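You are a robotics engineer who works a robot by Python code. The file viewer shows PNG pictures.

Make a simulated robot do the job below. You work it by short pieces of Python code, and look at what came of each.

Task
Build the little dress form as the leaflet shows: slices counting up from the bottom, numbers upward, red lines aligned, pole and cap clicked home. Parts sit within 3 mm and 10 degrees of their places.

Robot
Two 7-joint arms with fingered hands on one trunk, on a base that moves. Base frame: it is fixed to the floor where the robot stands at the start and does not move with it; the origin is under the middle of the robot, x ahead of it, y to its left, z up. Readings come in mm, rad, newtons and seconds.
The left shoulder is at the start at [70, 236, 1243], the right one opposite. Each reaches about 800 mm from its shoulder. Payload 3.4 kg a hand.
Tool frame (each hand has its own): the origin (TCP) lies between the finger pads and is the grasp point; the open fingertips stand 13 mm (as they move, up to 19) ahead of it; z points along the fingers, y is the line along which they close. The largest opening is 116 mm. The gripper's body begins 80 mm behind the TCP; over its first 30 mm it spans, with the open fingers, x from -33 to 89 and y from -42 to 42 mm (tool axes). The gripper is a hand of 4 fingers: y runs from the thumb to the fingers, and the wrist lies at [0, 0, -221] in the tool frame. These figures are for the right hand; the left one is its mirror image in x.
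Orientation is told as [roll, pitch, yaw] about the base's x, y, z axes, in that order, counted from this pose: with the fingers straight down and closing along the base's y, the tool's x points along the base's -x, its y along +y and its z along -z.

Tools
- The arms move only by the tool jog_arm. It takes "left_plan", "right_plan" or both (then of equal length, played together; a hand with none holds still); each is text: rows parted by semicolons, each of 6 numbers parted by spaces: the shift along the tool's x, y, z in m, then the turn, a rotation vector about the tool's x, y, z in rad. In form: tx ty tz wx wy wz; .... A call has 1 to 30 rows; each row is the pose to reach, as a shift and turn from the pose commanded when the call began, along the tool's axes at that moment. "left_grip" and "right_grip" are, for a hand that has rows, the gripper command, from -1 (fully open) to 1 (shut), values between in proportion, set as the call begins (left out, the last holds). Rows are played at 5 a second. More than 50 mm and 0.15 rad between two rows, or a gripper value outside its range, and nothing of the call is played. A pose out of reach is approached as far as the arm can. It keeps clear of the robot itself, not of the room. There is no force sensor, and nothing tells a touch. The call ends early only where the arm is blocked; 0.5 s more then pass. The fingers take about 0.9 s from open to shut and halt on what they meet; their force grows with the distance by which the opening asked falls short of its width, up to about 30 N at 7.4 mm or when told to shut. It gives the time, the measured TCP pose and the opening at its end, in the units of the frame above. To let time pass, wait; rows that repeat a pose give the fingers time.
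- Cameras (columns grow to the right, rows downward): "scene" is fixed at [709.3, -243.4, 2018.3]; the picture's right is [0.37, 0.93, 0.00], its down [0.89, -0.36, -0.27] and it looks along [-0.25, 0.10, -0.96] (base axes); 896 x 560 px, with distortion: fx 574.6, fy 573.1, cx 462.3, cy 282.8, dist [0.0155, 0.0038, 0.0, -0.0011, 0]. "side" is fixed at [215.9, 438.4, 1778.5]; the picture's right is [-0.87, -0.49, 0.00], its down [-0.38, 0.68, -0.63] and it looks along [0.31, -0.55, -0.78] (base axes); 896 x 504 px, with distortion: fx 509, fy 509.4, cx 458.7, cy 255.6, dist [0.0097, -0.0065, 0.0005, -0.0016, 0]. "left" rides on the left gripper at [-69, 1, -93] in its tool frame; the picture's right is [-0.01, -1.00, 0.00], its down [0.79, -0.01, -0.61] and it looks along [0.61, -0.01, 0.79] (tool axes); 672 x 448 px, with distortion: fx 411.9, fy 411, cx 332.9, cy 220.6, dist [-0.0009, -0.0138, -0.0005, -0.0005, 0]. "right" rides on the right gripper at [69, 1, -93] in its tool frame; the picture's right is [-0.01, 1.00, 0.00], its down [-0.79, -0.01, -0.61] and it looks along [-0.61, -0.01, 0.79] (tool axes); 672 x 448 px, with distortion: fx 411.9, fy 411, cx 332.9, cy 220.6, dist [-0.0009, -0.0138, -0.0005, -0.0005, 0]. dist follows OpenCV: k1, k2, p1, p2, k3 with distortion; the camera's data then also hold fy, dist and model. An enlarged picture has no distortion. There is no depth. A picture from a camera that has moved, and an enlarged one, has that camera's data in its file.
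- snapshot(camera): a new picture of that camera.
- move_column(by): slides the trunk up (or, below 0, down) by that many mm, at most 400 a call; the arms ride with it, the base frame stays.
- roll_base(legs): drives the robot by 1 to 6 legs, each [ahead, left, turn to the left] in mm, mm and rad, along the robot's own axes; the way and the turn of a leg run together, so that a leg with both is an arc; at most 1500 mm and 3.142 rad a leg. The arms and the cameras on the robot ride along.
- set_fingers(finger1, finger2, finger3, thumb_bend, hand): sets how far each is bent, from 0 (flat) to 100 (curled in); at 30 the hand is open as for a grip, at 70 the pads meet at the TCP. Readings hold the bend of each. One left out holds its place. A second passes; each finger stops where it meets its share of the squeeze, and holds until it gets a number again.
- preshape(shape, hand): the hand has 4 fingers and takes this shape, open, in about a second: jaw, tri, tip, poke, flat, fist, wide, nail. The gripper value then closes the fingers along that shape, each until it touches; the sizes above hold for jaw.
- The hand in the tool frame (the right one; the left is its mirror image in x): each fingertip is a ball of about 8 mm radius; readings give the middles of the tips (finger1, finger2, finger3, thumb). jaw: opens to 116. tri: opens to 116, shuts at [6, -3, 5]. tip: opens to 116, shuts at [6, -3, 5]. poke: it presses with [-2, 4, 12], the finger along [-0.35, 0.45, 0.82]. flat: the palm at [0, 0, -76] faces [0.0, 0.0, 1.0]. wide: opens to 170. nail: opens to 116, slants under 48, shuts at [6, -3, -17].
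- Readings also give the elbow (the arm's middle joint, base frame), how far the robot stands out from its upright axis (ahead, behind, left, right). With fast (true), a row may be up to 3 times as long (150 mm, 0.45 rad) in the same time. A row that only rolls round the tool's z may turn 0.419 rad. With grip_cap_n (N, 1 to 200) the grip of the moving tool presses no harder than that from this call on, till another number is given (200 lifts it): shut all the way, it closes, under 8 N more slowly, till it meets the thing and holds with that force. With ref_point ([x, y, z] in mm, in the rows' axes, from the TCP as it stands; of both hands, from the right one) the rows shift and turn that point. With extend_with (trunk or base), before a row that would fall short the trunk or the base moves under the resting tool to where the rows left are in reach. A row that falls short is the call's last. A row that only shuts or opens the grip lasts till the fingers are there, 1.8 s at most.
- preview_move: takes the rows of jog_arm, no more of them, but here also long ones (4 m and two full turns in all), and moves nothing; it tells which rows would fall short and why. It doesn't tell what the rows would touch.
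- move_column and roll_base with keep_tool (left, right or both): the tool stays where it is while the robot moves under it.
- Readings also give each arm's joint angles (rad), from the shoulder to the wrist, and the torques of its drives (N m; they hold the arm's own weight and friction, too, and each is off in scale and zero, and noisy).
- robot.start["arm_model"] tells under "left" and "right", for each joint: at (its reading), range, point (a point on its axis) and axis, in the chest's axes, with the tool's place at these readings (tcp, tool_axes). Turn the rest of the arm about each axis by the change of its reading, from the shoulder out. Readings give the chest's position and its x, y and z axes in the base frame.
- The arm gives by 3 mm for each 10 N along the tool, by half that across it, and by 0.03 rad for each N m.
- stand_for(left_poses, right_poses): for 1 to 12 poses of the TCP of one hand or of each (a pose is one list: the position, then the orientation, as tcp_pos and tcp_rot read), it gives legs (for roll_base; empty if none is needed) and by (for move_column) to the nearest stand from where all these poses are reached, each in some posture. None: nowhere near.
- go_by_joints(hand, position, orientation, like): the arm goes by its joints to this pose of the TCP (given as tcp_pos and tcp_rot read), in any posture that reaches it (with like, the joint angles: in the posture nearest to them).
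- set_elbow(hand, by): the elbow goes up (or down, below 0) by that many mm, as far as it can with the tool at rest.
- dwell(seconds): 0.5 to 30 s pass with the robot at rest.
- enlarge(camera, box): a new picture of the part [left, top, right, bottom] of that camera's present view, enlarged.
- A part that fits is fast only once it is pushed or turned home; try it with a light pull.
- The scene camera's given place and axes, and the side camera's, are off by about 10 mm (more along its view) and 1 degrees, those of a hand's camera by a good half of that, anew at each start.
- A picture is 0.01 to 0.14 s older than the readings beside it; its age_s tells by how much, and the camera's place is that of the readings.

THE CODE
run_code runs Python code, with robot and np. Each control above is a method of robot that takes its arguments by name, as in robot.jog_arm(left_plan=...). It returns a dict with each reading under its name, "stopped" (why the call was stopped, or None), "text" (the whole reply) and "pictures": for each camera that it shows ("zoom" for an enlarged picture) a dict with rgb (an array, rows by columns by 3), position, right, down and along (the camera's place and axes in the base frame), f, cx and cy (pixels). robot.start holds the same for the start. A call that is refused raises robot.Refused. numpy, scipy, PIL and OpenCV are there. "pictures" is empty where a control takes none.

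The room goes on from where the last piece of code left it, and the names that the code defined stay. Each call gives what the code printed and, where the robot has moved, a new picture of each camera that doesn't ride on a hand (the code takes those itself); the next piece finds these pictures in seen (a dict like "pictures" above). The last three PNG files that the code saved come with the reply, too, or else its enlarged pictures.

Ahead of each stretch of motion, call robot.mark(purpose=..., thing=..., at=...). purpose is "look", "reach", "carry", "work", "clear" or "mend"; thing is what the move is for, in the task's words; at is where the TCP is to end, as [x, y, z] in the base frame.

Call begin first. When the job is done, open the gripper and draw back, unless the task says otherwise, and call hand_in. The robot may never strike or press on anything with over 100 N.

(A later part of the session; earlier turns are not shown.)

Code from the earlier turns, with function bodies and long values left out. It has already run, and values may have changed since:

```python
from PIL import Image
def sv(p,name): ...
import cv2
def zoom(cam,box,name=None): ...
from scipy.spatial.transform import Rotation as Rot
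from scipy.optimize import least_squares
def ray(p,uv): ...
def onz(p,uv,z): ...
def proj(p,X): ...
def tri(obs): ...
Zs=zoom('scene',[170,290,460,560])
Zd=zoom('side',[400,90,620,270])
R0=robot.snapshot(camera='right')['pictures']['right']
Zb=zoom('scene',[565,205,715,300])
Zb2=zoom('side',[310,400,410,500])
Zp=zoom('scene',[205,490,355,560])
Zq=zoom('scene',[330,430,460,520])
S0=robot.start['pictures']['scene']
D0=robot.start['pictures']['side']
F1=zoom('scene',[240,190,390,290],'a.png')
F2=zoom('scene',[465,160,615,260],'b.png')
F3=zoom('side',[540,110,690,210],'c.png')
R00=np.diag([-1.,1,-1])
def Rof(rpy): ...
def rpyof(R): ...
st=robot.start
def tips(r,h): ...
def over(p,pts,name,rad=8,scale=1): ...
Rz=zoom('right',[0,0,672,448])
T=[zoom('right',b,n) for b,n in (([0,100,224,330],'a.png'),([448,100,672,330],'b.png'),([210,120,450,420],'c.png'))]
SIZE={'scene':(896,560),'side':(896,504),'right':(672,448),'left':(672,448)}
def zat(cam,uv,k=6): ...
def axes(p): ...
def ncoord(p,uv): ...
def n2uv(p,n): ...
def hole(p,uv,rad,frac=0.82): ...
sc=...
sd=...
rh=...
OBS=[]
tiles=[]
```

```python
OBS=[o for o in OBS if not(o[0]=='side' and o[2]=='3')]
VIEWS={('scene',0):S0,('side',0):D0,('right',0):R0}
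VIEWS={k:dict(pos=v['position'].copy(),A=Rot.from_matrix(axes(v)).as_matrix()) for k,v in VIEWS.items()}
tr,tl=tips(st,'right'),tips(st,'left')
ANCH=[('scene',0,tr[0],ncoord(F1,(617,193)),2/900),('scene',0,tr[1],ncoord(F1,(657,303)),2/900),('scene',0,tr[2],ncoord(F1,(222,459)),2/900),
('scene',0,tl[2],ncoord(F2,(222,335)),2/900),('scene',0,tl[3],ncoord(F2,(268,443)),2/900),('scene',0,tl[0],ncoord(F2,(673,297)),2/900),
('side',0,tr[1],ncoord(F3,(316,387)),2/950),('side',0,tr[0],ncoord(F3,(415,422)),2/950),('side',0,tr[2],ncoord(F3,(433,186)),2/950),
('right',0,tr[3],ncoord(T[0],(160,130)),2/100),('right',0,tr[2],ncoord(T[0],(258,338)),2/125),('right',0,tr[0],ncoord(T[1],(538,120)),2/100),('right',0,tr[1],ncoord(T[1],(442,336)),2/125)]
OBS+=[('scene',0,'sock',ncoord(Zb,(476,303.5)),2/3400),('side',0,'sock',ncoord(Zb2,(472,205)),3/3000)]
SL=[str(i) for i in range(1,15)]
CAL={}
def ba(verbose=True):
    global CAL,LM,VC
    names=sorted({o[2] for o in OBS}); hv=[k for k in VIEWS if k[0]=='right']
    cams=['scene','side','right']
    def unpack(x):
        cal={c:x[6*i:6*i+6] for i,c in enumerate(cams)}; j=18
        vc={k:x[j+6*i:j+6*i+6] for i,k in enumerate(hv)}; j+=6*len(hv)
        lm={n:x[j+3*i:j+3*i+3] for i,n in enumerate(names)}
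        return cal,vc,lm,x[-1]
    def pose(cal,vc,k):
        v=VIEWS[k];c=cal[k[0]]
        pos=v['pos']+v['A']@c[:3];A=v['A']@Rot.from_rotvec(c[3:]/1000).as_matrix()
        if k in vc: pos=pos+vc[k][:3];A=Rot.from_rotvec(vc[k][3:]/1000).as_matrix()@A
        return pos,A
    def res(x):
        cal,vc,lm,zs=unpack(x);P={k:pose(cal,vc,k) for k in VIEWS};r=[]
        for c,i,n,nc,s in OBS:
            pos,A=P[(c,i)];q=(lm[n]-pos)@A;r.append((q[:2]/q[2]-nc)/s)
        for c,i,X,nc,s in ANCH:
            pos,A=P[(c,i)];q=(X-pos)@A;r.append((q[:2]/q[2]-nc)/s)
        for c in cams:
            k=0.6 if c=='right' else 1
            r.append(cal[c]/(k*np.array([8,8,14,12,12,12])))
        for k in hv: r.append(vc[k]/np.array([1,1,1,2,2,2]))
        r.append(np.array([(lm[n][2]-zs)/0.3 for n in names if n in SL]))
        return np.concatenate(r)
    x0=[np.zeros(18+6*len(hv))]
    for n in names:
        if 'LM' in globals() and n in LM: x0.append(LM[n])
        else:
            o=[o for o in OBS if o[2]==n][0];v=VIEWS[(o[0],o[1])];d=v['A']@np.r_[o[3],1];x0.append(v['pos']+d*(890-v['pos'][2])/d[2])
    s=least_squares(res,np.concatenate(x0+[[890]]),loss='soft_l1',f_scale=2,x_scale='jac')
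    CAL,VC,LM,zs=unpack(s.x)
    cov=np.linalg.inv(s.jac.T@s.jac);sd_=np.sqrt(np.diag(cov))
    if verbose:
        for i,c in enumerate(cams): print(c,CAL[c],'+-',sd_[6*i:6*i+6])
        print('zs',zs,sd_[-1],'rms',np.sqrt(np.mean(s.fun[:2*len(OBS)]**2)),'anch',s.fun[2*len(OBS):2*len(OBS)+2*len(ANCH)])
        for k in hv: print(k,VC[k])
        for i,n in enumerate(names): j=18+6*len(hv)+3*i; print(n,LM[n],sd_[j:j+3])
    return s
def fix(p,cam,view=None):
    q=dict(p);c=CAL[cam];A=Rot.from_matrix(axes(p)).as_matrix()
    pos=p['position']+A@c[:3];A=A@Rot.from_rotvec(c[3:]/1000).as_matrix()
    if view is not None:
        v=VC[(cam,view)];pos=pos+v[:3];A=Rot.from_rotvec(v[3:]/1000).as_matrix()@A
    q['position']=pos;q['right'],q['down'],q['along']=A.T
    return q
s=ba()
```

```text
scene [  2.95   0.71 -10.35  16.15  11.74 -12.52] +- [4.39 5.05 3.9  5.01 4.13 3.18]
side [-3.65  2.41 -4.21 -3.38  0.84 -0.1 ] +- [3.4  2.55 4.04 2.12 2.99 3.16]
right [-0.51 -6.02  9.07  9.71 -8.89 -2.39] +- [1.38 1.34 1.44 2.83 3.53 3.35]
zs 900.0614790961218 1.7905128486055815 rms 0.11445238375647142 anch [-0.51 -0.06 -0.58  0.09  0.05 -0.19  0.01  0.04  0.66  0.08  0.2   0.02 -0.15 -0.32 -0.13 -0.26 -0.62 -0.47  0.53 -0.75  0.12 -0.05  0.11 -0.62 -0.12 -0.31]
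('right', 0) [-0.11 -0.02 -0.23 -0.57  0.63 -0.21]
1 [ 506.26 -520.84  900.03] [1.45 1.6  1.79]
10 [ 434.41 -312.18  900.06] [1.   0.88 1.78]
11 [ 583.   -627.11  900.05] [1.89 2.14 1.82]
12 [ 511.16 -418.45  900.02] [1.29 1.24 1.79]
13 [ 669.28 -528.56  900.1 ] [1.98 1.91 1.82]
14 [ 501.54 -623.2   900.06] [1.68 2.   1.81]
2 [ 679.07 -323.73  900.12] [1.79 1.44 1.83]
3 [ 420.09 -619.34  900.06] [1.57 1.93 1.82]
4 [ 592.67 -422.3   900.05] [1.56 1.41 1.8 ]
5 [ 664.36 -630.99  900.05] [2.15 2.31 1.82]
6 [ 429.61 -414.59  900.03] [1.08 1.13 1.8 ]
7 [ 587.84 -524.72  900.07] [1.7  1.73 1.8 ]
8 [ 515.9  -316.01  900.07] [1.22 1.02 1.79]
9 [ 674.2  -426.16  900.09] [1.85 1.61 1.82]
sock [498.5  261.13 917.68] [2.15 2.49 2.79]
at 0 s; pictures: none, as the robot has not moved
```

```python
def projv(p,X):
    X=X-p['position'];c=X@axes(p)
    return np.stack([p['f']*c[...,0]/c[...,2]+p['cx'],p.get('fy',p['f'])*c[...,1]/c[...,2]+p['cy']],-1)
TH=np.arctan2(*(LM['2']-LM['10']+LM['5']-LM['3'])[1::-1]); print(np.degrees(TH))
ex=np.array([np.cos(TH),np.sin(TH),0]);ey=np.array([-np.sin(TH),np.cos(TH),0]);ez=np.array([0,0,1.])
O=np.r_[LM['10'][:2],0]
TILES=[]
for l in range(170,460,130):
    for t in range(285,560,80):
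        TILES.append(zoom('scene',[l,min(t,560-94),l+150,min(t,560-94)+94]))
def ortho(pics,cam,z,a0,a1,b0,b1,s=3,org=None):
    org=O if org is None else org
    a,b=np.meshgrid(np.arange(a0,a1,1/s),np.arange(b0,b1,1/s),indexing='ij')
    X=org+a[...,None]*ex+b[...,None]*ey; X[...,2]=z
    out=np.zeros(a.shape+(3,),np.uint8)
    for p in pics:
        uv=projv(fix(p,cam) if cam else p,X).astype(np.float32);H,W=p['rgb'].shape[:2]
        m=(uv[...,0]>2)&(uv[...,0]<W-3)&(uv[...,1]>2)&(uv[...,1]<H-3)
        out[m]=cv2.remap(p['rgb'],uv[...,0],uv[...,1],cv2.INTER_LINEAR)[m]
    return out
OT=ortho(TILES,'scene',900,-70,350,-390,80,3)
im=OT.copy()
for a in range(-50,350,50): cv2.line(im,(0,(a+70)*3),(im.shape[1],(a+70)*3),(0,120,255),1); cv2.putText(im,str(a),(2,(a+70)*3-2),0,0.6,(0,0,255),2)
for b in range(-350,80,50): cv2.line(im,((b+390)*3,0),((b+390)*3,im.shape[0]),(0,120,255),1); cv2.putText(im,str(b),((b+390)*3+2,18),0,0.6,(0,0,255),2)
Image.fromarray(im).save('a.png')
for k in SL: print(k,(LM[k]-O)@ex,(LM[k]-O)@ey)
```

```text
-2.715870722395942
1 81.66182941092897 -205.0211041680588
2 244.93887091659752 0.05637400823547956
3 0.2515717036491893 -307.49364817676127
4 163.29992225070183 -102.49076661864584
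5 244.7949156562346 -307.55002218499675
6 0.06282608270585995 -102.51473844543584
7 163.33049054620258 -205.0309691529748
8 81.58489175126542 0.03740222591588398
9 244.92264112047542 -102.49036698020959
10 0.0 0.0
11 163.34878954152168 -307.53240413601776
12 81.70075068427298 -102.50634726593574
13 244.86412534925216 -205.00681919397778
14 81.79058030159956 -307.4885412039647
at 0 s; pictures: a.png
```

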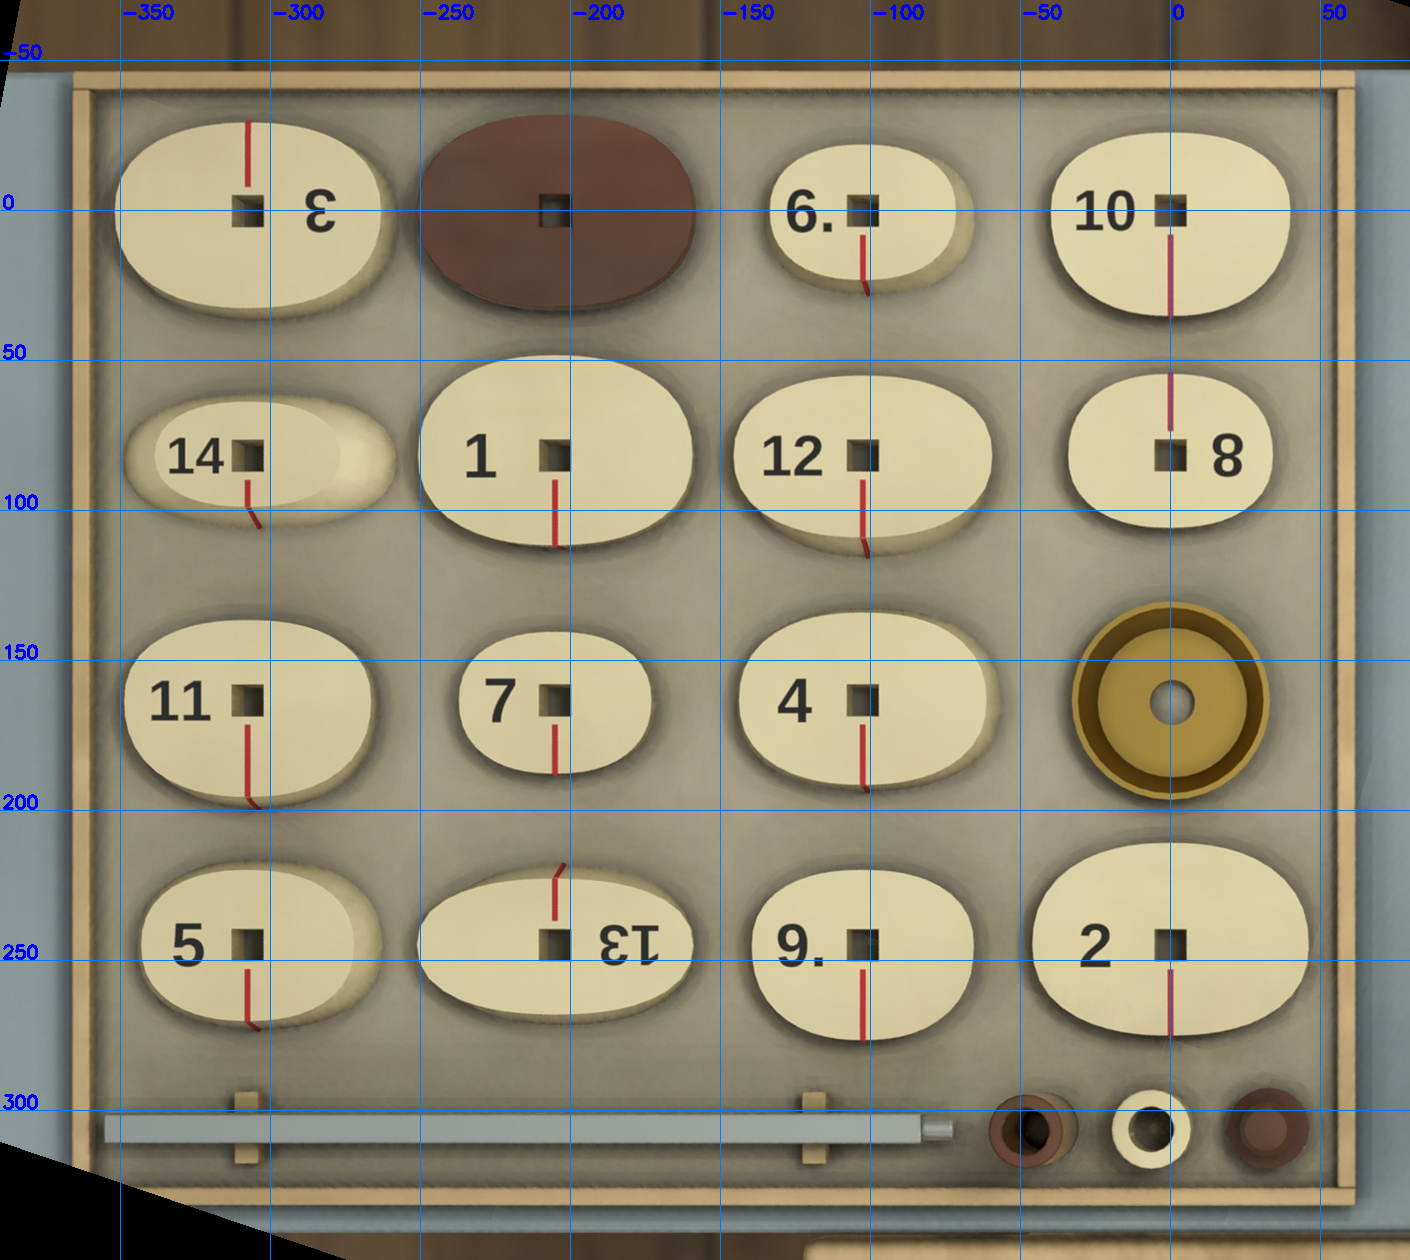

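```python
def tw(a,b,z): return O+a*ex+b*ey+z*ez
def wt(X): X=np.array(X)-O; return np.stack([X@ex,X@ey,X[...,2]],-1)
R0f=fix(R0,'right',0);D0f=fix(D0,'side');S0f=fix(S0,'scene')
A1=zat('right',proj(R0f,tw(306,-15,905)));sv(A1,'a.png')
A2=zat('right',proj(R0f,tw(-25,20,895)),4.5);sv(A2,'b.png')
A3=zat('right',proj(R0f,tw(300,-120,895)));sv(A3,'c.png')
```

```text
at 0 s; pictures: a.png, b.png, c.png
```

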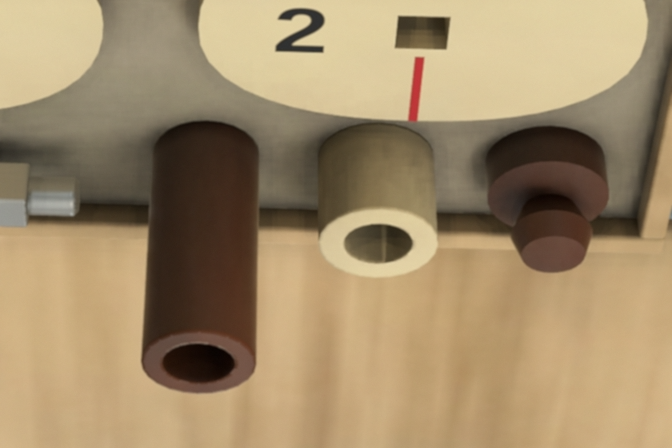

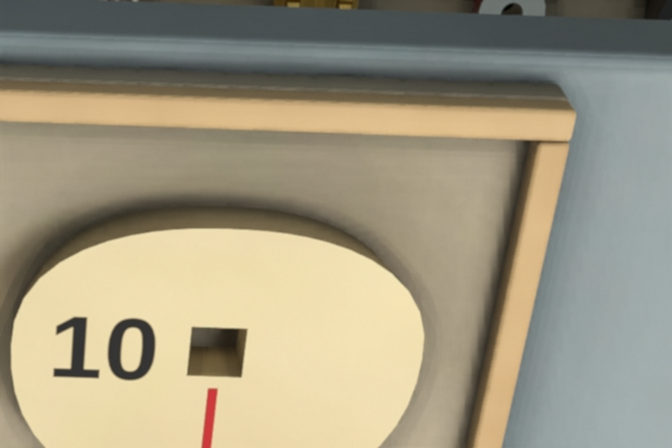

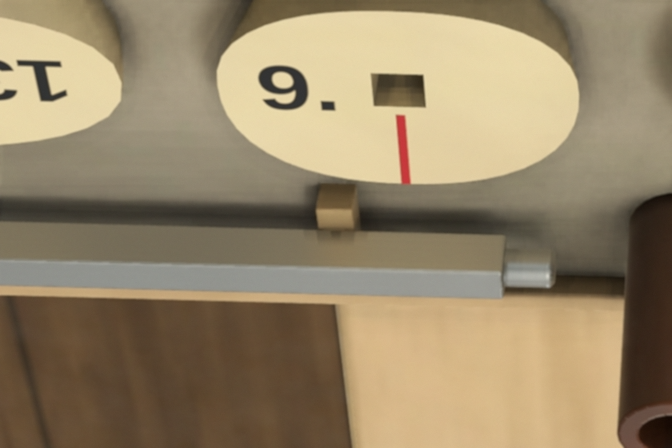

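```python
A1f,A2f,A3f=[fix(a,'right',0) for a in (A1,A2,A3)]; Zqf=fix(Zq,'scene');Zpf=fix(Zp,'scene')
def t2(n,*o):
    X,e=tri(o);print(n,wt(X),np.round(e[0],2));return X
t2('tube top',(A1f,(198.5,362)),(Zqf,(423.5,385)))
t2('neck top',(A1f,(378.5,242.5)),(Zqf,(558,334.5)))
t2('cap top',(A1f,(552,252)),(Zqf,(680,290)))
t2('pole corner near',(A3f,(503,272)),(Zqf,(304,406)))
t2('pole corner far',(A3f,(502,297)),(Zqf,(312,438)))
t2('tip',(A3f,(553,269)),(Zqf,(344,412)))
t2('block',(A3f,(356,208)),(Zqf,(192,418)))
t2('rim corner',(A1f,(640,236)),(Zqf,(778,327)))
def zon(p,uv,a):
    v=ray(p,uv)[0];t=(a-(p['position']-O)@ex)/(v@ex);return wt(p['position']+t*v)
print('floor at block',zon(A3f,(354,184),294))
print('pole bottom',zon(A3f,(503,236),301.3))
print('tube bottom',zon(A1f,(206,121),306-12.2),'neck',zon(A1f,(376,123),306-13),'cap',zon(A1f,(547,127),306-13.2),zon(A1f,(547,162),306-13.2))
print('hole bottom',wt(onz(A2f,(219,328),900)),zon(A2f,(219,348),5.35),zon(A2f,(219,328),-5.35), wt(onz(A2f,[(192,327),(248,329),(243,377),(188,375)],900)))
print('rim',wt(onz(A2f,[(576,105),(574,141),(541,141)],894)),wt(onz(A2f,(561,85),880)))
B1=zat('right',proj(R0f,tw(163,0,895)));sv(B1,'a.png')
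B2=zat('right',proj(R0f,tw(0,-205,895)),4);sv(B2,'b.png')
B3=zat('scene',proj(S0f,tw(163,0,895)));sv(B3,'c.png')
```

```text
tube top [306.06 -43.6  938.09] 0.01
neck top [306.1   -5.47 909.52] 0.09
cap top [305.73  32.25 910.91] 0.03
pole corner near [301.34 -82.16 904.65] 0.14
pole corner far [310.55 -82.49 904.81] 0.02
tip [306.8  -71.93 900.08] 0.37
block [ 294.21 -115.41  894.65] 0.55
rim corner [325.53  55.87 893.81] 0.05
floor at block [ 294.   -116.11  888.67]
pole bottom [301.3  -82.81 895.79]
tube bottom [293.8  -43.75 888.73] neck [293.    -6.17 888.6 ] cap [292.8   31.71 888.56] [292.8   30.99 897.4 ]
hole bottom [ -5.15  -0.05 900.  ] [  5.35   1.89 888.88] [ -5.35  -0.1  900.36] [[ -5.17  -5.24 900.  ]
 [ -5.15   5.53 900.  ]
 [  5.42   5.71 900.  ]
 [  5.4   -5.06 900.  ]]
rim [[-49.64  60.56 894.  ]
 [-42.82  61.68 894.  ]
 [-42.59  55.66 894.  ]] [-47.93  61.42 880.  ]
at 0 s; pictures: a.png, b.png, c.png
```

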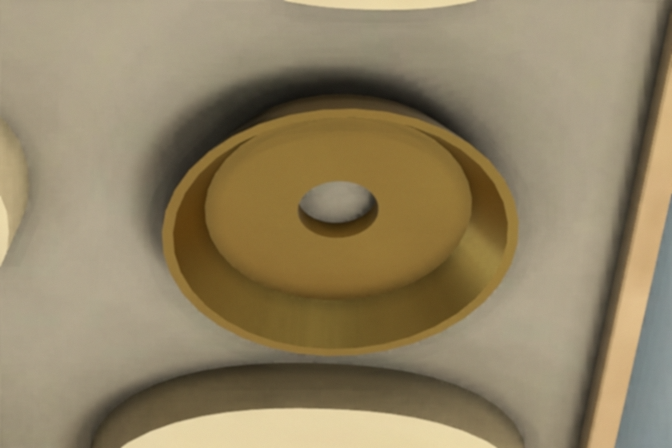

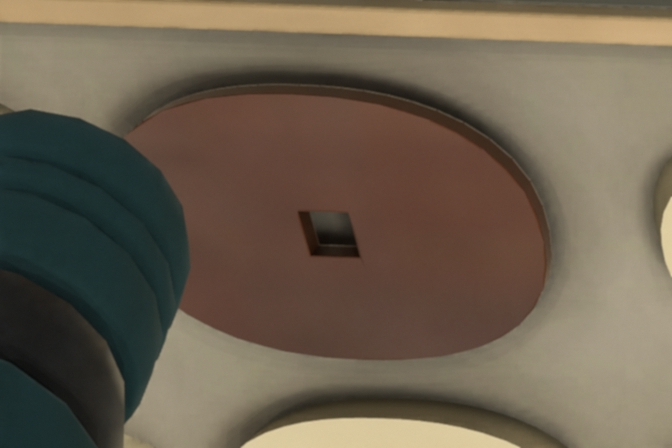

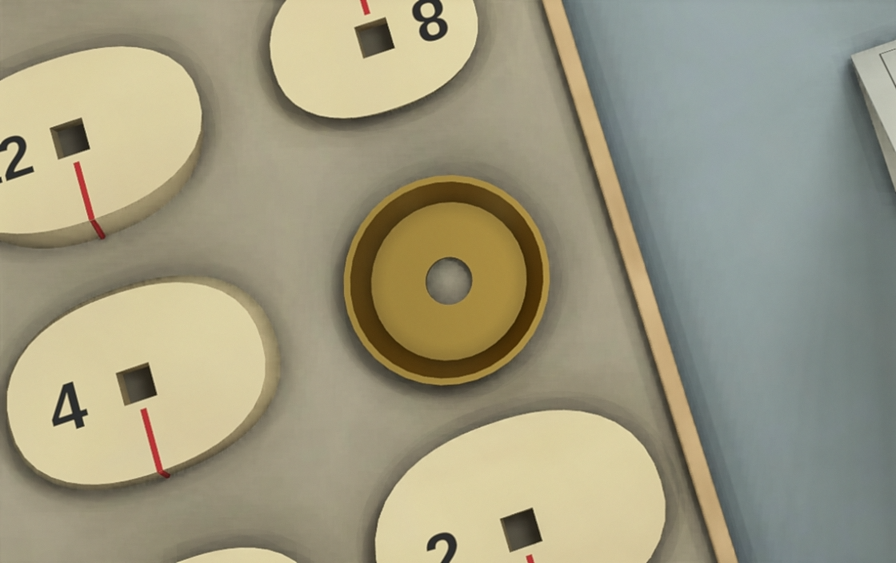

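```python
B1f,B2f=fix(B1,'right',0),fix(B2,'right',0);B3f=fix(B3,'scene')
t2('dish hole',(B1f,(338.5,209)),(B3f,(449,280.5)))
t2('dish rim',(B1f,(341,231.5)),(B3f,(447,280)))
print('dish dia',np.linalg.norm(onz(B3f,(344,280),900)-onz(B3f,(550,280),900)),np.linalg.norm(onz(B3f,(426,280),891)-onz(B3f,(472,280),891)))
print('plate',zon(B2f,(324,211),-5.35),zon(B2f,(336,257),5.35),zon(B2f,(338,246),5.35))
Zbf=fix(Zb,'scene');Zb2f=fix(Zb2,'side')
c=onz(Zbf,[(456,293),(489,286),(496,314),(465,322)],917.7);print(c,np.linalg.norm(c-np.roll(c,1,0),axis=1))
c=onz(Zbf,[(427,284),(497,264),(523,328),(452,349)],917.7);print(c,np.linalg.norm(c-np.roll(c,1,0),axis=1),np.degrees(np.arctan2(*(c-np.roll(c,1,0))[:,1::-1].T)))
for z in (884,888,892): print(onz(Zbf,[(265,320),(628,345),(430,165),(465,509),(384,172)],z))
print('table',wt(onz(S0f,[(101,391),(703,199),(788,368),(125,559)],885)),onz(S0f,[(101,391),(703,199),(788,368),(125,559)],885))
print('leaflet',tri([(S0f,(751,354)),(D0f,(218,294))]),tri([(S0f,(486,441)),(D0f,(387,144))]),tri([(S0f,(656,305)),(D0f,(328,412))]),onz(S0f,(461,371),887))
for z in (150,250): print('mobile base',onz(S0f,[(372,205),(405,285),(515,248),(487,160)],z))
print('back cabinet',onz(S0f,[(0,97),(340,10)],900),onz(S0f,[(0,250),(380,150)],0))
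sv(zoom('scene',[340,130,540,310]),'a.png')
sv(zoom('side',[430,200,700,504]),'b.png')
Image.fromarray(ortho([Zb],'scene',917.7,-25,25,-25,25,12,org=np.r_[LM['sock'][:2],0])).save('c.png')
```

```text
dish hole [163.34   0.25 891.96] 0.03
dish rim [163.51   0.27 897.51] 0.15
dish dia 65.99660688684439 14.85492615486352
plate [  -5.35 -204.74  899.84] [   5.35 -204.51  900.61] [   5.35 -205.9   895.77]
[[492.51 256.31 917.7 ]
 [494.34 268.21 917.7 ]
 [504.44 265.88 917.7 ]
 [503.19 254.5  917.7 ]] [10.83 12.04 10.37 11.45]
[[485.9  248.34 917.7 ]
 [488.06 274.46 917.7 ]
 [512.42 272.35 917.7 ]
 [510.41 245.89 917.7 ]] [24.64 26.21 24.44 26.53] [174.3   85.26  -4.95 -94.33]
[[470.36 203.03 884.  ]
 [525.57 320.18 884.  ]
 [438.36 284.46 884.  ]
 [559.07 238.63 884.  ]
 [434.8  267.66 884.  ]]
[[471.21 201.47 888.  ]
 [526.23 318.21 888.  ]
 [439.32 282.62 888.  ]
 [559.61 236.95 888.  ]
 [435.77 265.88 888.  ]]
[[472.06 199.92 892.  ]
 [526.88 316.25 892.  ]
 [440.28 280.78 892.  ]
 [560.15 235.27 892.  ]
 [436.75 264.1  892.  ]]
table [[ -49.3  -525.17  885.  ]
 [ -51.18  764.23  885.  ]
 [ 337.31  766.43  885.  ]
 [ 262.14 -529.25  885.  ]] [[ 360.27 -834.43  885.  ]
 [ 419.5   453.61  885.  ]
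 [ 807.66  437.4   885.  ]
 [ 671.17 -853.26  885.  ]]
leaflet (array([ 745.8 ,  238.61, 1146.84]), [np.float64(1.0591213908661017), np.float64(1.0591213908659276)]) (array([ 722.95, -188.17, 1139.57]), [np.float64(5.885101913827205), np.float64(5.885101913827212)]) (array([595.93, 246.8 , 890.96]), [np.float64(1.243108325087566), np.float64(1.2431083250872645)]) [ 577.61 -173.49  887.  ]
mobile base [[-170.71 -209.11  150.  ]
 [ 148.93 -200.42  150.  ]
 [ 160.1   200.68  150.  ]
 [-190.04  237.56  150.  ]]
mobile base [[-123.62 -210.86  250.  ]
 [ 178.99 -202.63  250.  ]
 [ 189.57  177.12  250.  ]
 [-141.92  212.03  250.  ]]
back cabinet [[-349.44 -896.51  900.  ]
 [-316.37 -130.17  900.  ]] [[ -551.45 -1523.96    -0.  ]
 [ -452.56  -101.05     0.  ]]
at 0 s; pictures: a.png, b.png, c.png
```

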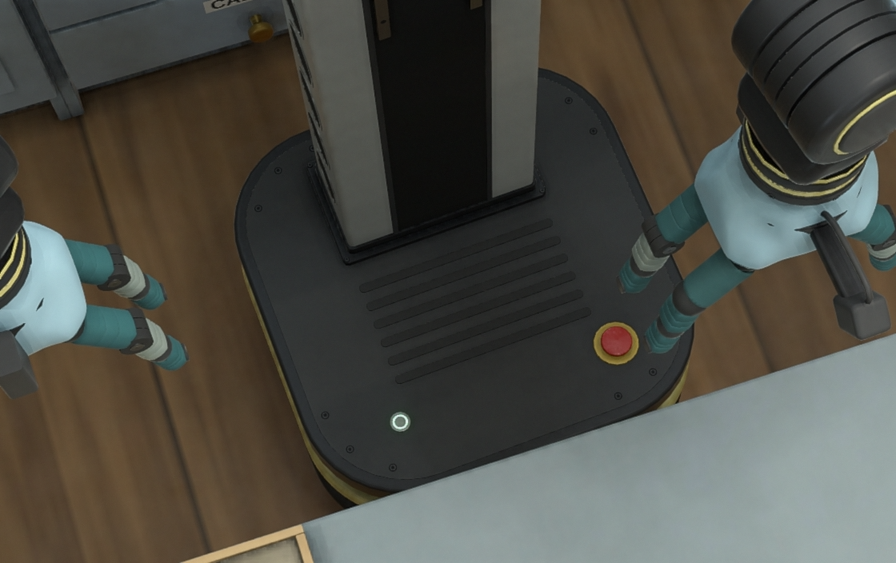

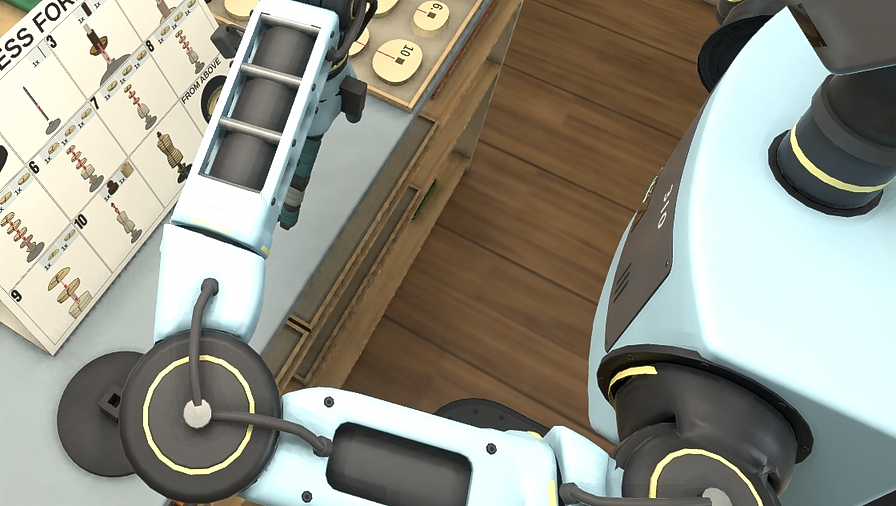

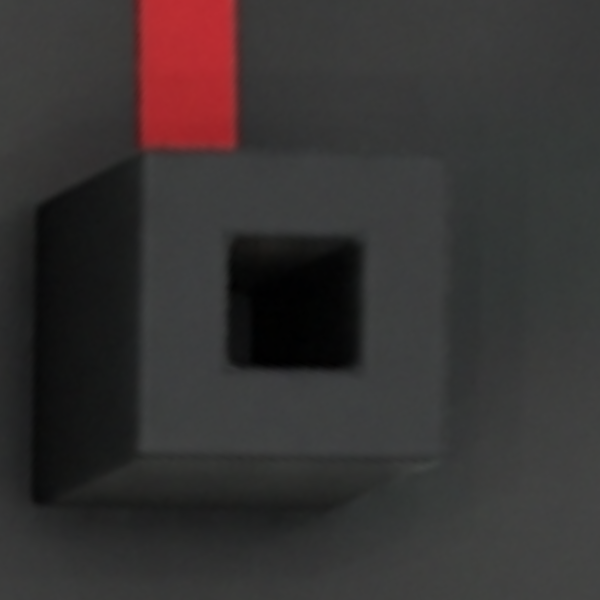

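```python
AM=st['arm_model']
def fk(q,h='right',pts=False):
    m=AM[h];R=np.eye(3);t=np.zeros(3);P=[];AX=[]
    for i in range(7):
        a=np.array(m['axis'][i]);a=a/np.linalg.norm(a);p=np.array(m['point'][i])
        P.append(R@p+t);AX.append(R@a)
        Ri=Rot.from_rotvec(a*(q[i]-m['at'][i])).as_matrix()
        t=R@(p-Ri@p)+t;R=R@Ri
    X=R@np.array(m['tcp'])+t;Rt=R@Rot.from_matrix(np.array(m['tool_axes']).T).as_matrix()
    return (X,Rt,np.array(P),np.array(AX)) if pts else (X,Rt)
def Rz_(a): return Rot.from_euler('z',a).as_matrix()
def ik(X,R,stand,q0,h='right',w=0.5):
    x,y,th,z=stand;Xc=Rz_(-th)@(np.array(X)-[x,y,z]);Rc=Rz_(-th)@R
    lo,hi=np.array(AM[h]['range']).T
    def res(q):
        p,r=fk(q,h);return np.r_[p-Xc,300*Rot.from_matrix(r@Rc.T).as_rotvec(),w*(q-q0)]
    s=least_squares(res,np.clip(q0,lo+.02,hi-.02),bounds=(lo+.01,hi-.01))
    return s.x,np.linalg.norm(s.fun[:6]),Rz_(th)@fk(s.x,h,True)[2][3]+[x,y,z]
def Ry(deg): return Rof([0,0,TH+np.radians(deg)])
B=LM['sock'].copy()
stand=(72,-139,np.radians(50),1290)
qs=np.array(st['right_joint angles'])
for yaw in (-90,0,90,180):
    print('yaw',yaw)
    for n,X in [('thread',np.r_[B[:2],1205]),('low',np.r_[B[:2],1110]),('5',tw(245,-307,908)),('3',tw(0,-307,908)),('10',tw(0,0,908)),('2',tw(245,0,908)),('pole',tw(306,-240,915))]:
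        best=min((ik(X,Ry(yaw),stand,np.r_[1.2,1.2,-1.0,1.2,-1.3,1.6,j7]) for j7 in (-2,0,2)),key=lambda r:round(r[1]))
        print(' ',n,best[0],round(best[1],1),best[2])
ps=[list(np.r_[B[:2],1205])+[0,0,TH-np.pi/2],list(tw(245,-307,908))+[0,0,TH+np.pi/2],list(tw(0,-307,908))+[0,0,TH],list(tw(306,30,915))+[0,0,TH]]
try: print(robot.stand_for(right_poses=[[float(a) for a in p] for p in ps])['text'])
except Exception as e: print(e)
```

```text
yaw -90
  thread [ 1.73  0.09 -1.33  0.77 -1.65  1.86 -1.53] 0.0 [ 467.22  -29.78 1340.65]
  low [ 1.54  0.17 -1.36  0.94 -1.72  1.72 -1.47] 0.0 [ 486.24  -40.61 1289.35]
  5 [ 0.91  1.69 -2.56  0.69  0.08  0.95  2.35] 0.0 [ 486.96 -435.   1281.64]
  3 [ 1.05  2.56 -2.4   1.66 -0.86  0.54  2.54] 0.0 [ 295.35 -498.28 1380.13]
  10 [ 0.77  2.2  -1.97  2.5  -2.31  0.6  -1.64] 10.3 [ 408.27 -470.9  1383.69]
  2 [ 0.91  1.86 -1.62  1.7  -1.44  0.87 -2.44] 0.0 [ 475.07 -443.82 1321.41]
  pole [ 0.63  1.64 -1.95  0.65 -0.31  1.    2.64] 0.0 [ 503.33 -417.31 1277.41]
yaw 0
  thread [ 2.15 -0.05 -2.45  0.77 -0.54  1.5   2.99] 0.0 [ 424.61  -34.52 1422.14]
  low [ 2.06 -0.05 -2.56  0.91 -0.5   1.27  2.99] 4.1 [ 433.17  -26.47 1398.63]
  5 [ 0.13  1.63 -2.    0.69 -2.78 -0.97 -2.46] 0.0 [ 498.57 -422.78 1278.46]
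  3 [ 1.05  2.56 -2.4   1.66 -0.86  0.54  0.97] 0.0 [ 295.38 -498.25 1380.21]
  10 [ 0.43  2.15 -1.74  2.5  -2.45  0.47 -2.95] 10.4 [ 446.42 -438.81 1402.25]
  2 [-0.85  2.37 -0.76  1.7  -2.69 -0.42 -2.09] 0.0 [ 548.34 -255.61 1396.12]
  pole [ 0.61  1.64 -1.93  0.65 -0.3   1.    1.07] 0.0 [ 503.43 -417.22 1277.66]
yaw 90
  thread [ 1.7   0.09 -1.26  0.77 -1.71  1.89  1.61] 0.0 [ 466.57  -28.06 1335.44]
  low [ 1.47  0.15 -1.21  0.94 -1.86  1.79  1.66] 0.0 [ 482.51  -37.77 1273.7 ]
  5 [ 0.92  1.69 -2.56  0.69  0.07  0.95 -0.79] 0.0 [ 486.49 -435.47 1281.97]
  3 [ 0.93  2.45 -2.44  1.66 -0.54  0.46 -0.8 ] 0.0 [ 328.26 -492.06 1391.11]
  10 [-0.38  2.21 -1.15  2.5  -0.11 -0.33 -0.3 ] 10.5 [ 516.1  -340.9  1417.84]
  2 [ 0.82  1.86 -1.55  1.7  -1.41  0.85  0.7 ] 0.0 [ 477.9  -440.46 1326.53]
  pole [ 0.59  1.64 -1.92  0.65 -0.3   1.   -0.51] 0.0 [ 503.54 -417.1  1277.86]
yaw 180
  thread [ 1.72  0.09 -1.3   0.78 -1.67  1.87  0.04] 0.0 [ 467.14  -29.27 1338.78]
  low [ 1.52  0.17 -1.31  0.94 -1.76  1.75  0.1 ] 0.0 [ 485.32  -39.83 1283.99]
  5 [ 0.92  1.69 -2.56  0.69  0.08  0.95 -2.36] 0.0 [ 486.82 -435.14 1281.76]
  3 [ 1.05  2.56 -2.4   1.66 -0.86  0.54 -2.17] 0.0 [ 295.36 -498.27 1380.16]
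  10 [ 1.07  2.31 -2.16  2.5  -2.24  0.75 -0.27] 10.4 [ 364.33 -496.05 1356.68]
  2 [ 0.87  1.86 -1.59  1.7  -1.43  0.86 -0.87] 0.0 [ 476.31 -442.36 1323.77]
  pole [ 0.67  1.64 -1.98  0.65 -0.32  1.   -2.07] 0.0 [ 502.93 -417.78 1277.41]
legs: None
by: None
at 0 s; pictures: scene, side
```

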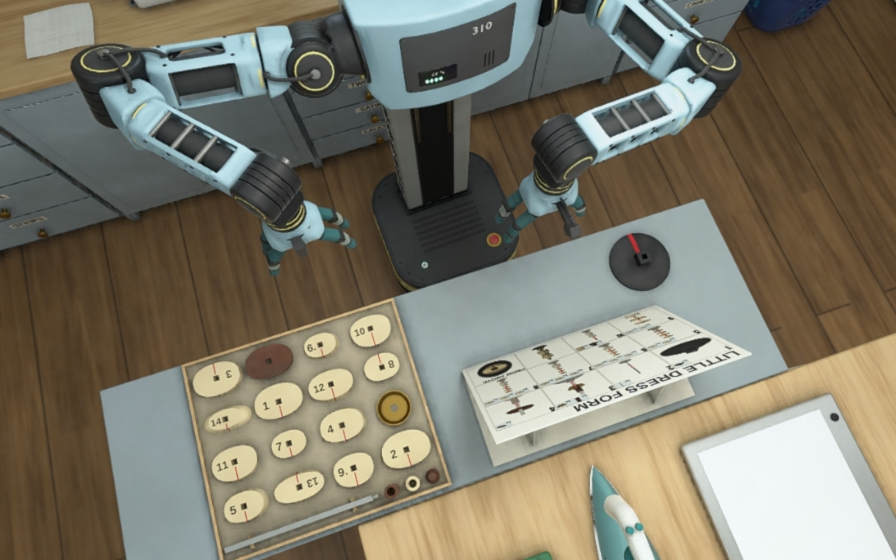

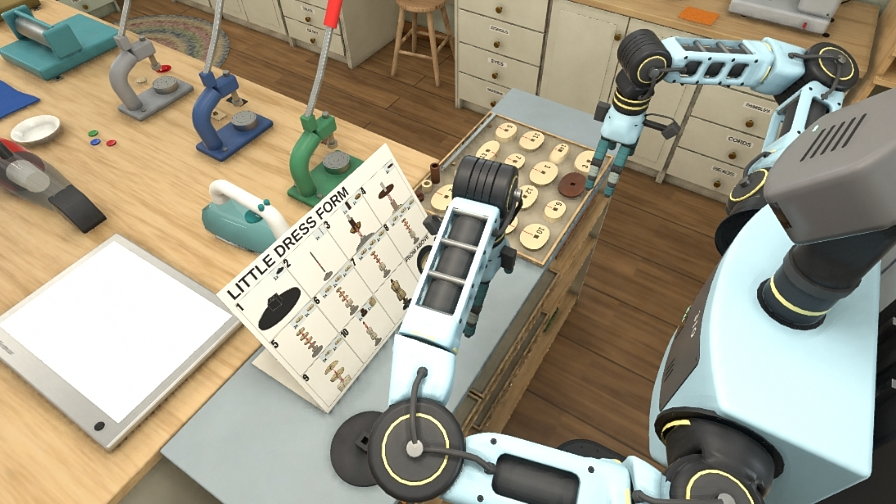

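```python
Zm=fix(zoom('scene',[340,130,540,310]),'scene')
pts=[(235,220),(262,155),(305,430),(345,475),(400,490),(520,458),(640,412),(680,375),(693,325),(610,125),(580,85),(545,70)]
for z in (200,260,300): print(z,onz(Zm,pts,z)[:,:2].round().tolist())
L0=robot.snapshot(camera='left')['pictures']['left']
print('estop',tri([(Zm,(617,340)),(L0,(293,83))]),'btn',tri([(Zm,(400,421)),(L0,(396,85))]))
for z in (230,260): print(z,onz(L0,[(345,38),(258,80),(433,80),(275,48),(415,48),(265,170),(428,170)],z).round().tolist())
Zc=fix(zoom('side',[430,200,700,504]),'side')
print('shelf tray corner',wt(tri([(Zc,(437,124)),(R0f,(265,39))])[0]),tri([(Zc,(437,124)),(R0f,(265,39))])[1])
print('cart foot at floor',wt(onz(Zc,[(470,170),(345,385),(410,265)],0)),wt(onz(Zc,[(470,170),(345,385),(410,265)],100)))
sv(zoom('right',[0,0,672,120]),'a.png')
sv(zoom('side',[480,180,640,420]),'b.png')
```

```text
200 [[-164.0, -205.0], [-228.0, -151.0], [94.0, -214.0], [156.0, -191.0], [193.0, -143.0], [206.0, -11.0], [204.0, 128.0], [181.0, 184.0], [132.0, 220.0], [-123.0, 226.0], [-182.0, 214.0], [-214.0, 183.0]]
260 [[-135.0, -206.0], [-197.0, -154.0], [114.0, -215.0], [175.0, -193.0], [210.0, -146.0], [222.0, -19.0], [221.0, 116.0], [198.0, 170.0], [152.0, 205.0], [-96.0, 211.0], [-152.0, 199.0], [-183.0, 169.0]]
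300 [[-116.0, -207.0], [-176.0, -156.0], [128.0, -216.0], [187.0, -194.0], [221.0, -148.0], [233.0, -24.0], [232.0, 108.0], [210.0, 161.0], [164.0, 195.0], [-77.0, 201.0], [-133.0, 189.0], [-163.0, 160.0]]
estop (array([122.83, 135.36, 198.27]), [np.float64(4.373480109467789), np.float64(4.373480109467914)]) btn (array([ 131.63, -118.03,  225.08]), [np.float64(2.4617402472595806), np.float64(2.4617402472597227)])
230 [[242.0, 9.0, 230.0], [145.0, 215.0, 230.0], [149.0, -205.0, 230.0], [219.0, 169.0, 230.0], [222.0, -152.0, 230.0], [-105.0, 221.0, 230.0], [-100.0, -230.0, 230.0]]
260 [[249.0, 10.0, 260.0], [155.0, 210.0, 260.0], [159.0, -198.0, 260.0], [226.0, 165.0, 260.0], [230.0, -147.0, 260.0], [-87.0, 216.0, 260.0], [-82.0, -222.0, 260.0]]
shelf tray corner [ -38.85 -131.43  634.33] [np.float64(1.1100127307669714), np.float64(1.1100127307669565)]
cart foot at floor [[ -53.31 -528.2     0.  ]
 [ -47.71  114.29    0.  ]
 [ -41.22 -210.63    0.  ]] [[ -64.53 -456.67  100.  ]
 [ -59.25  149.73  100.  ]
 [ -53.12 -156.94  100.  ]]
at 0 s; pictures: a.png, b.png
```

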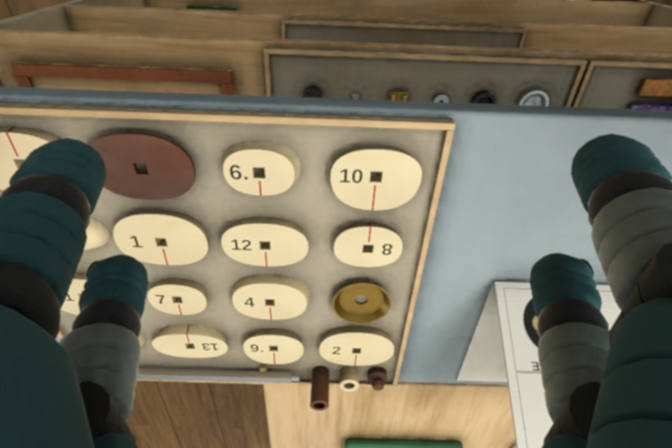

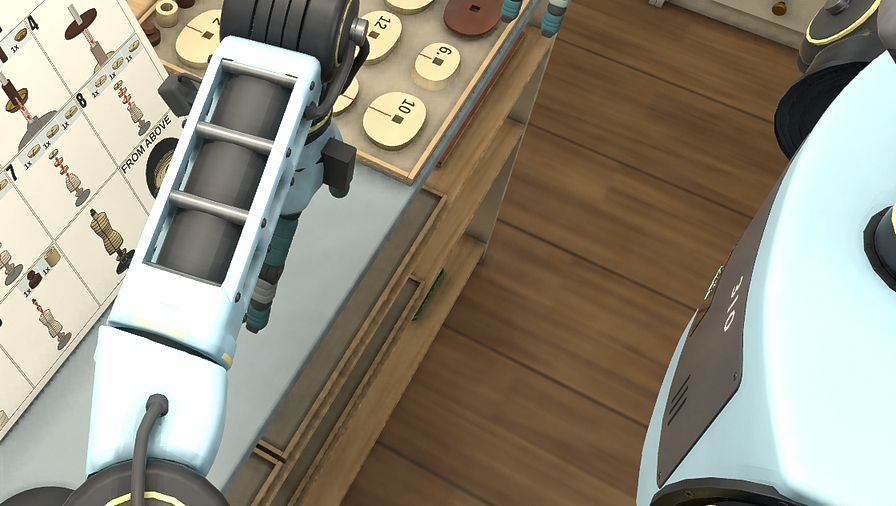

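```python
lo,hi=np.array(AM['right']['range']).T
for q4 in (0.035,0.3,0.5,0.7,2.3,2.5):
    q=qs.copy();q[3]=q4;P=fk(q,'right',True)[2];print(q4,np.linalg.norm(P[5]-P[1]))
def ikm(X,stand,q0):
    x,y,th,z=stand;Xc=Rz_(-th)@(np.array(X)-[x,y,z])
    def res(q):
        p,r=fk(np.r_[q,0]);u=(2*q-lo[:6]-hi[:6])/(hi[:6]-lo[:6]);return np.r_[p-Xc,300*r[:2,2],3*u**3]
    s=least_squares(res,q0[:6],bounds=(lo[:6]+.01,hi[:6]-.01),max_nfev=40)
    return s.x,np.linalg.norm(s.fun[:5])
TG={'thr':np.r_[B[:2],1198],'5':tw(245,-307,908),'3':tw(0,-307,908),'14':tw(82,-307,908),'11':tw(163,-307,908),'pl':tw(0,-205,940),'6':tw(0,-102,940),'10':tw(0,0,940),'tube':tw(306,-44,940)}
for sd_ in [(55,-174,55,1330),(58,-150,50,1330),(45,-110,45,1335),(45,-85,38,1345)]:
    S=np.array(sd_[:2])+(Rz_(np.radians(sd_[2]))@[67.3,-234.6,0])[:2];print(sd_,S)
    for n,X in TG.items():
        q,e=ikm(X,(sd_[0],sd_[1],np.radians(sd_[2]),sd_[3]),np.r_[1.2,1.2,-1.0,1.2,-1.3,1.6]);print('  ',n,q,round(e,1),'margin',round(np.minimum(q-lo[:6],hi[:6]-q).min(),2))
```

```text
0.035 577.9233446829056
0.3 579.1156365608297
0.5 573.3054541716393
0.7 561.7828432590952
2.3 289.33526900251
2.5 238.0629950958643
(55, -174, 55, 1330) [ 285.77 -253.43]
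   thr [ 1.8   0.13 -1.75  0.67 -1.31  1.65] 0.1 margin 0.35
   5 [-0.4   1.46 -1.6   0.55  0.53  0.98] 0.0 margin 0.52
   3 [ 1.12  2.49 -2.56  1.63 -0.77  0.42] 0.1 margin 0.01
   14 [-0.43  1.73 -1.82  1.44  1.19  0.73] 0.0 margin 0.72
   11 [-0.38  1.68 -1.75  1.14  0.86  0.77] 0.0 margin 0.77
   pl [-0.4   2.01 -1.77  2.08 -1.54 -0.58] 0.0 margin 0.43
   6 [ 0.63  2.33 -2.13  2.36 -2.34  0.26] 0.1 margin 0.15
   10 [ 0.51  2.12 -1.79  2.5  -2.46  0.53] 4.0 margin 0.01
   tube [ 0.14  1.79 -1.11  1.28 -0.91  0.78] 0.0 margin 0.78
(58, -150, 50, 1330) [ 280.97 -249.24]
   thr [ 1.8   0.07 -1.75  0.7  -1.3   1.65] 0.1 margin 0.36
   5 [-0.31  1.42 -1.42  0.41  0.19  1.02] 0.1 margin 0.37
   3 [-0.18  1.77 -2.06  1.6   1.3   0.68] 0.1 margin 0.51
   14 [-0.38  1.77 -1.76  1.4   1.02  0.67] 0.0 margin 0.77
   11 [-0.31  1.71 -1.67  1.09  0.64  0.73] 0.0 margin 0.84
   pl [-0.38  2.06 -1.71  2.06 -1.63 -0.5 ] 0.0 margin 0.46
   6 [ 0.55  2.28 -2.02  2.34 -2.26  0.26] 0.1 margin 0.17
   10 [ 0.5   2.11 -1.73  2.5  -2.4   0.55] 0.3 margin 0.01
   tube [ 0.15  1.71 -0.97  1.25 -1.08  0.87] 0.0 margin 0.86
(45, -110, 45, 1335) [ 258.48 -228.3 ]
   thr [ 1.82  0.1  -1.76  0.83 -1.28  1.62] 0.0 margin 0.39
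   5 [ 0.12  1.32 -1.92  0.2   0.25  1.08] 22.7 margin 0.17
   3 [-0.4   1.75 -1.79  1.45  1.14  0.68] 0.0 margin 0.75
   14 [-0.32  1.74 -1.69  1.21  0.75  0.68] 0.0 margin 0.83
   11 [-0.27  1.6  -1.55  0.81  0.34  0.82] 0.0 margin 0.77
   pl [-0.27  2.06 -1.69  1.93  1.2   0.4 ] 0.0 margin 0.5
   6 [ 0.34  2.2  -1.81  2.23 -2.    0.16] 0.1 margin 0.28
   10 [ 0.42  2.09 -1.62  2.41 -2.25  0.5 ] 0.1 margin 0.1
   tube [ 0.34  1.52 -0.93  1.04 -1.3   1.05] 0.0 margin 0.96
(45, -85, 38, 1345) [ 242.47 -228.43]
   thr [ 1.78 -0.03 -1.73  0.76 -1.3   1.61] 0.1 margin 0.37
   5 [ 0.4   1.28 -1.71  0.2  -0.31  1.05] 34.4 margin 0.17
   3 [-0.3   1.79 -1.67  1.39  0.82  0.56] 0.0 margin 0.78
   14 [-0.21  1.73 -1.54  1.13  0.32  0.63] 0.0 margin 0.84
   11 [-0.13  1.51 -1.3   0.63 -0.19  0.88] 0.0 margin 0.6
   pl [-0.17  2.07 -1.58  1.88  0.76  0.26] 0.0 margin 0.5
   6 [ 0.16  2.12 -1.56  2.17 -1.86  0.18] 0.1 margin 0.34
   10 [ 0.31  2.   -1.43  2.34 -2.16  0.54] 0.1 margin 0.17
   tube [ 0.78  1.31 -1.21  0.87 -1.44  1.14] 0.0 margin 0.84
at 0 s; pictures: none, as the robot has not moved
```

```python
th=np.radians(53)
V=np.array([[np.sin(th),-(1-np.cos(th))],[1-np.cos(th),np.sin(th)]])/th
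uv=np.linalg.solve(V,[52,-166]);print(uv)
robot.mark(purpose='reach',thing='pole',at=[523,-115,1130])
r=robot.roll_base(legs=[[float(uv[0]),float(uv[1]),float(th)]]);print(r['text'])
LAST=r
```

```text
[ -28.54 -178.04]
clock: 3.2
left_tcp_pos: [267.3, 185.7, 1128.5]
left_tcp_rot: [0.002, 0.002, 0.942]
left_opening: 115.8
left_shape: jaw
left_bend: [30.0, 30.0, 30.0, 30.0]
left_fingertips: [[-18.8, 66.4, 5.0], [19.9, 66.2, 5.0], [19.3, -66.5, 5.3], [-18.7, -65.9, 4.3]]
left_joint angles: [1.609, 0.396, -1.283, 1.784, -1.47, 1.861, -0.162]
left_joint torques: [10.52, 0.22, 5.29, -0.49, 0.0, -0.09, -0.07]
left_elbow: [-8.0, 287.8, 1262.6]
right_tcp_pos: [524.6, -105.1, 1130.3]
right_tcp_rot: [0.002, 0.002, 0.944]
right_opening: 115.9
right_shape: jaw
right_bend: [30.0, 30.0, 30.0, 30.0]
right_fingertips: [[19.1, 65.4, 5.3], [-18.7, 65.3, 5.3], [-19.1, -66.4, 5.2], [18.9, -65.6, 5.5]]
right_joint angles: [0.511, 1.785, -0.183, 2.269, -1.208, 1.7, 2.22]
right_joint torques: [3.26, 5.98, 4.74, -1.85, -0.05, 0.09, 0.03]
right_elbow: [501.2, -408.0, 1303.7]
trunk travel left (down, up): [-750.0, 190.0]
robot x, y, heading: [57.6, -165.8, 0.945]
stands out: [505.0, 263.0, 378.0, 578.0]
chest position: [57.2, -164.5, 1243.3]
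chest axes: [[0.5864, 0.81, -0.002], [-0.81, 0.5864, 0.0014], [0.0023, 0.0008, 1.0]]
at 3 s; pictures: scene, side
```

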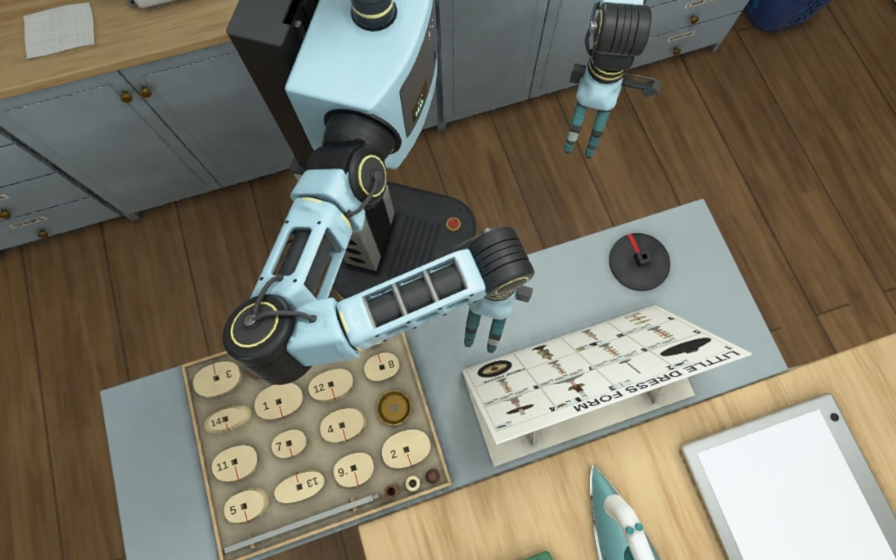

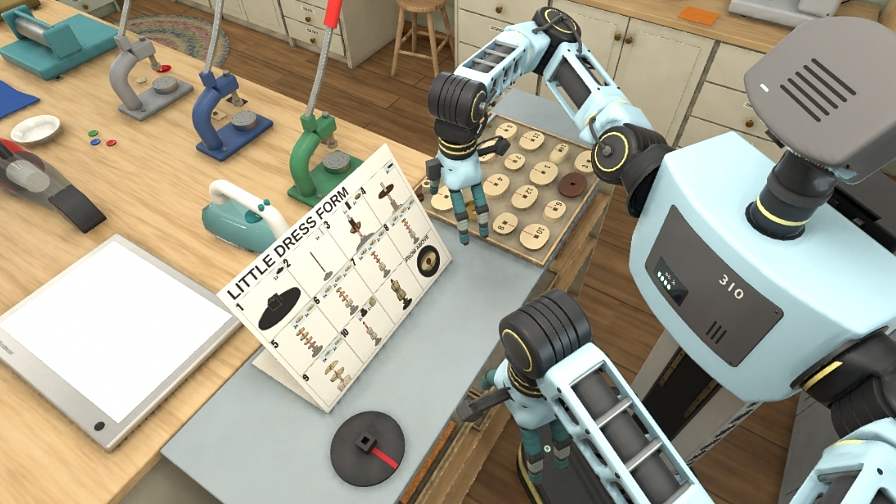

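```python
R1=robot.snapshot(camera='right')['pictures']['right'];sv(R1,'a.png')
zoom('side',[360,230,470,320],'b.png')
Zb3=zoom('side',[310,400,430,495],'c.png')
```

```text
at 3 s; pictures: a.png, b.png, c.png
```

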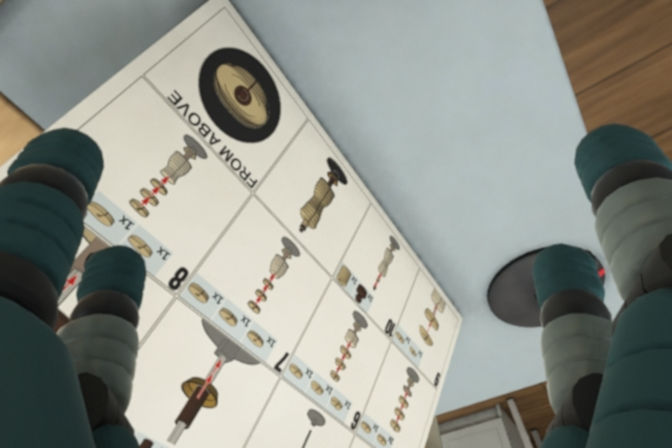

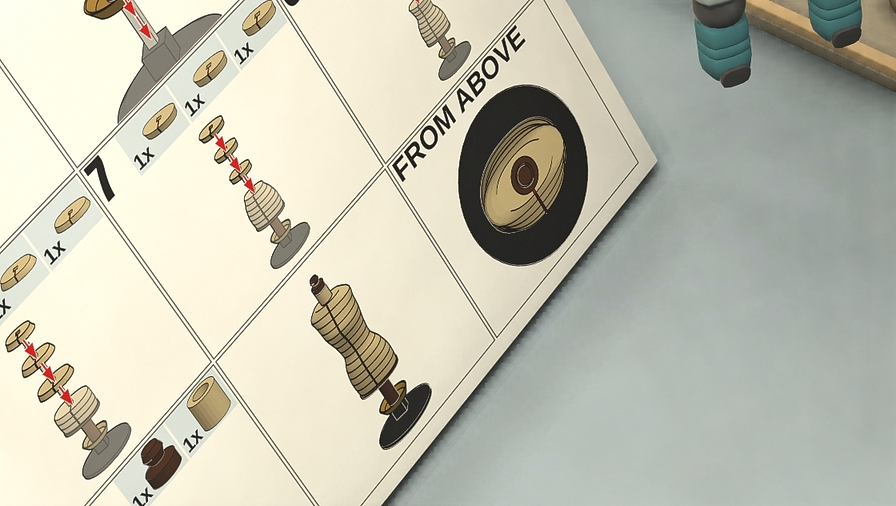

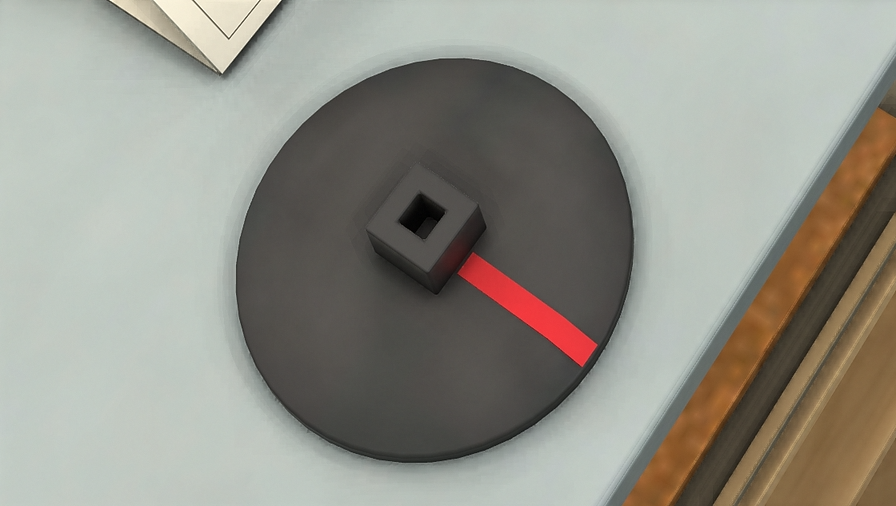

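```python
def rot180(p,name): Image.fromarray(p['rgb'][::-1,::-1]).save(name)
rot180(zoom('right',[120,310,320,448]),'a.png')
rot180(zoom('right',[260,145,400,240]),'b.png')
zoom('side',[345,160,435,240],'c.png')
```

```text
at 3 s; pictures: a.png, b.png, c.png
```

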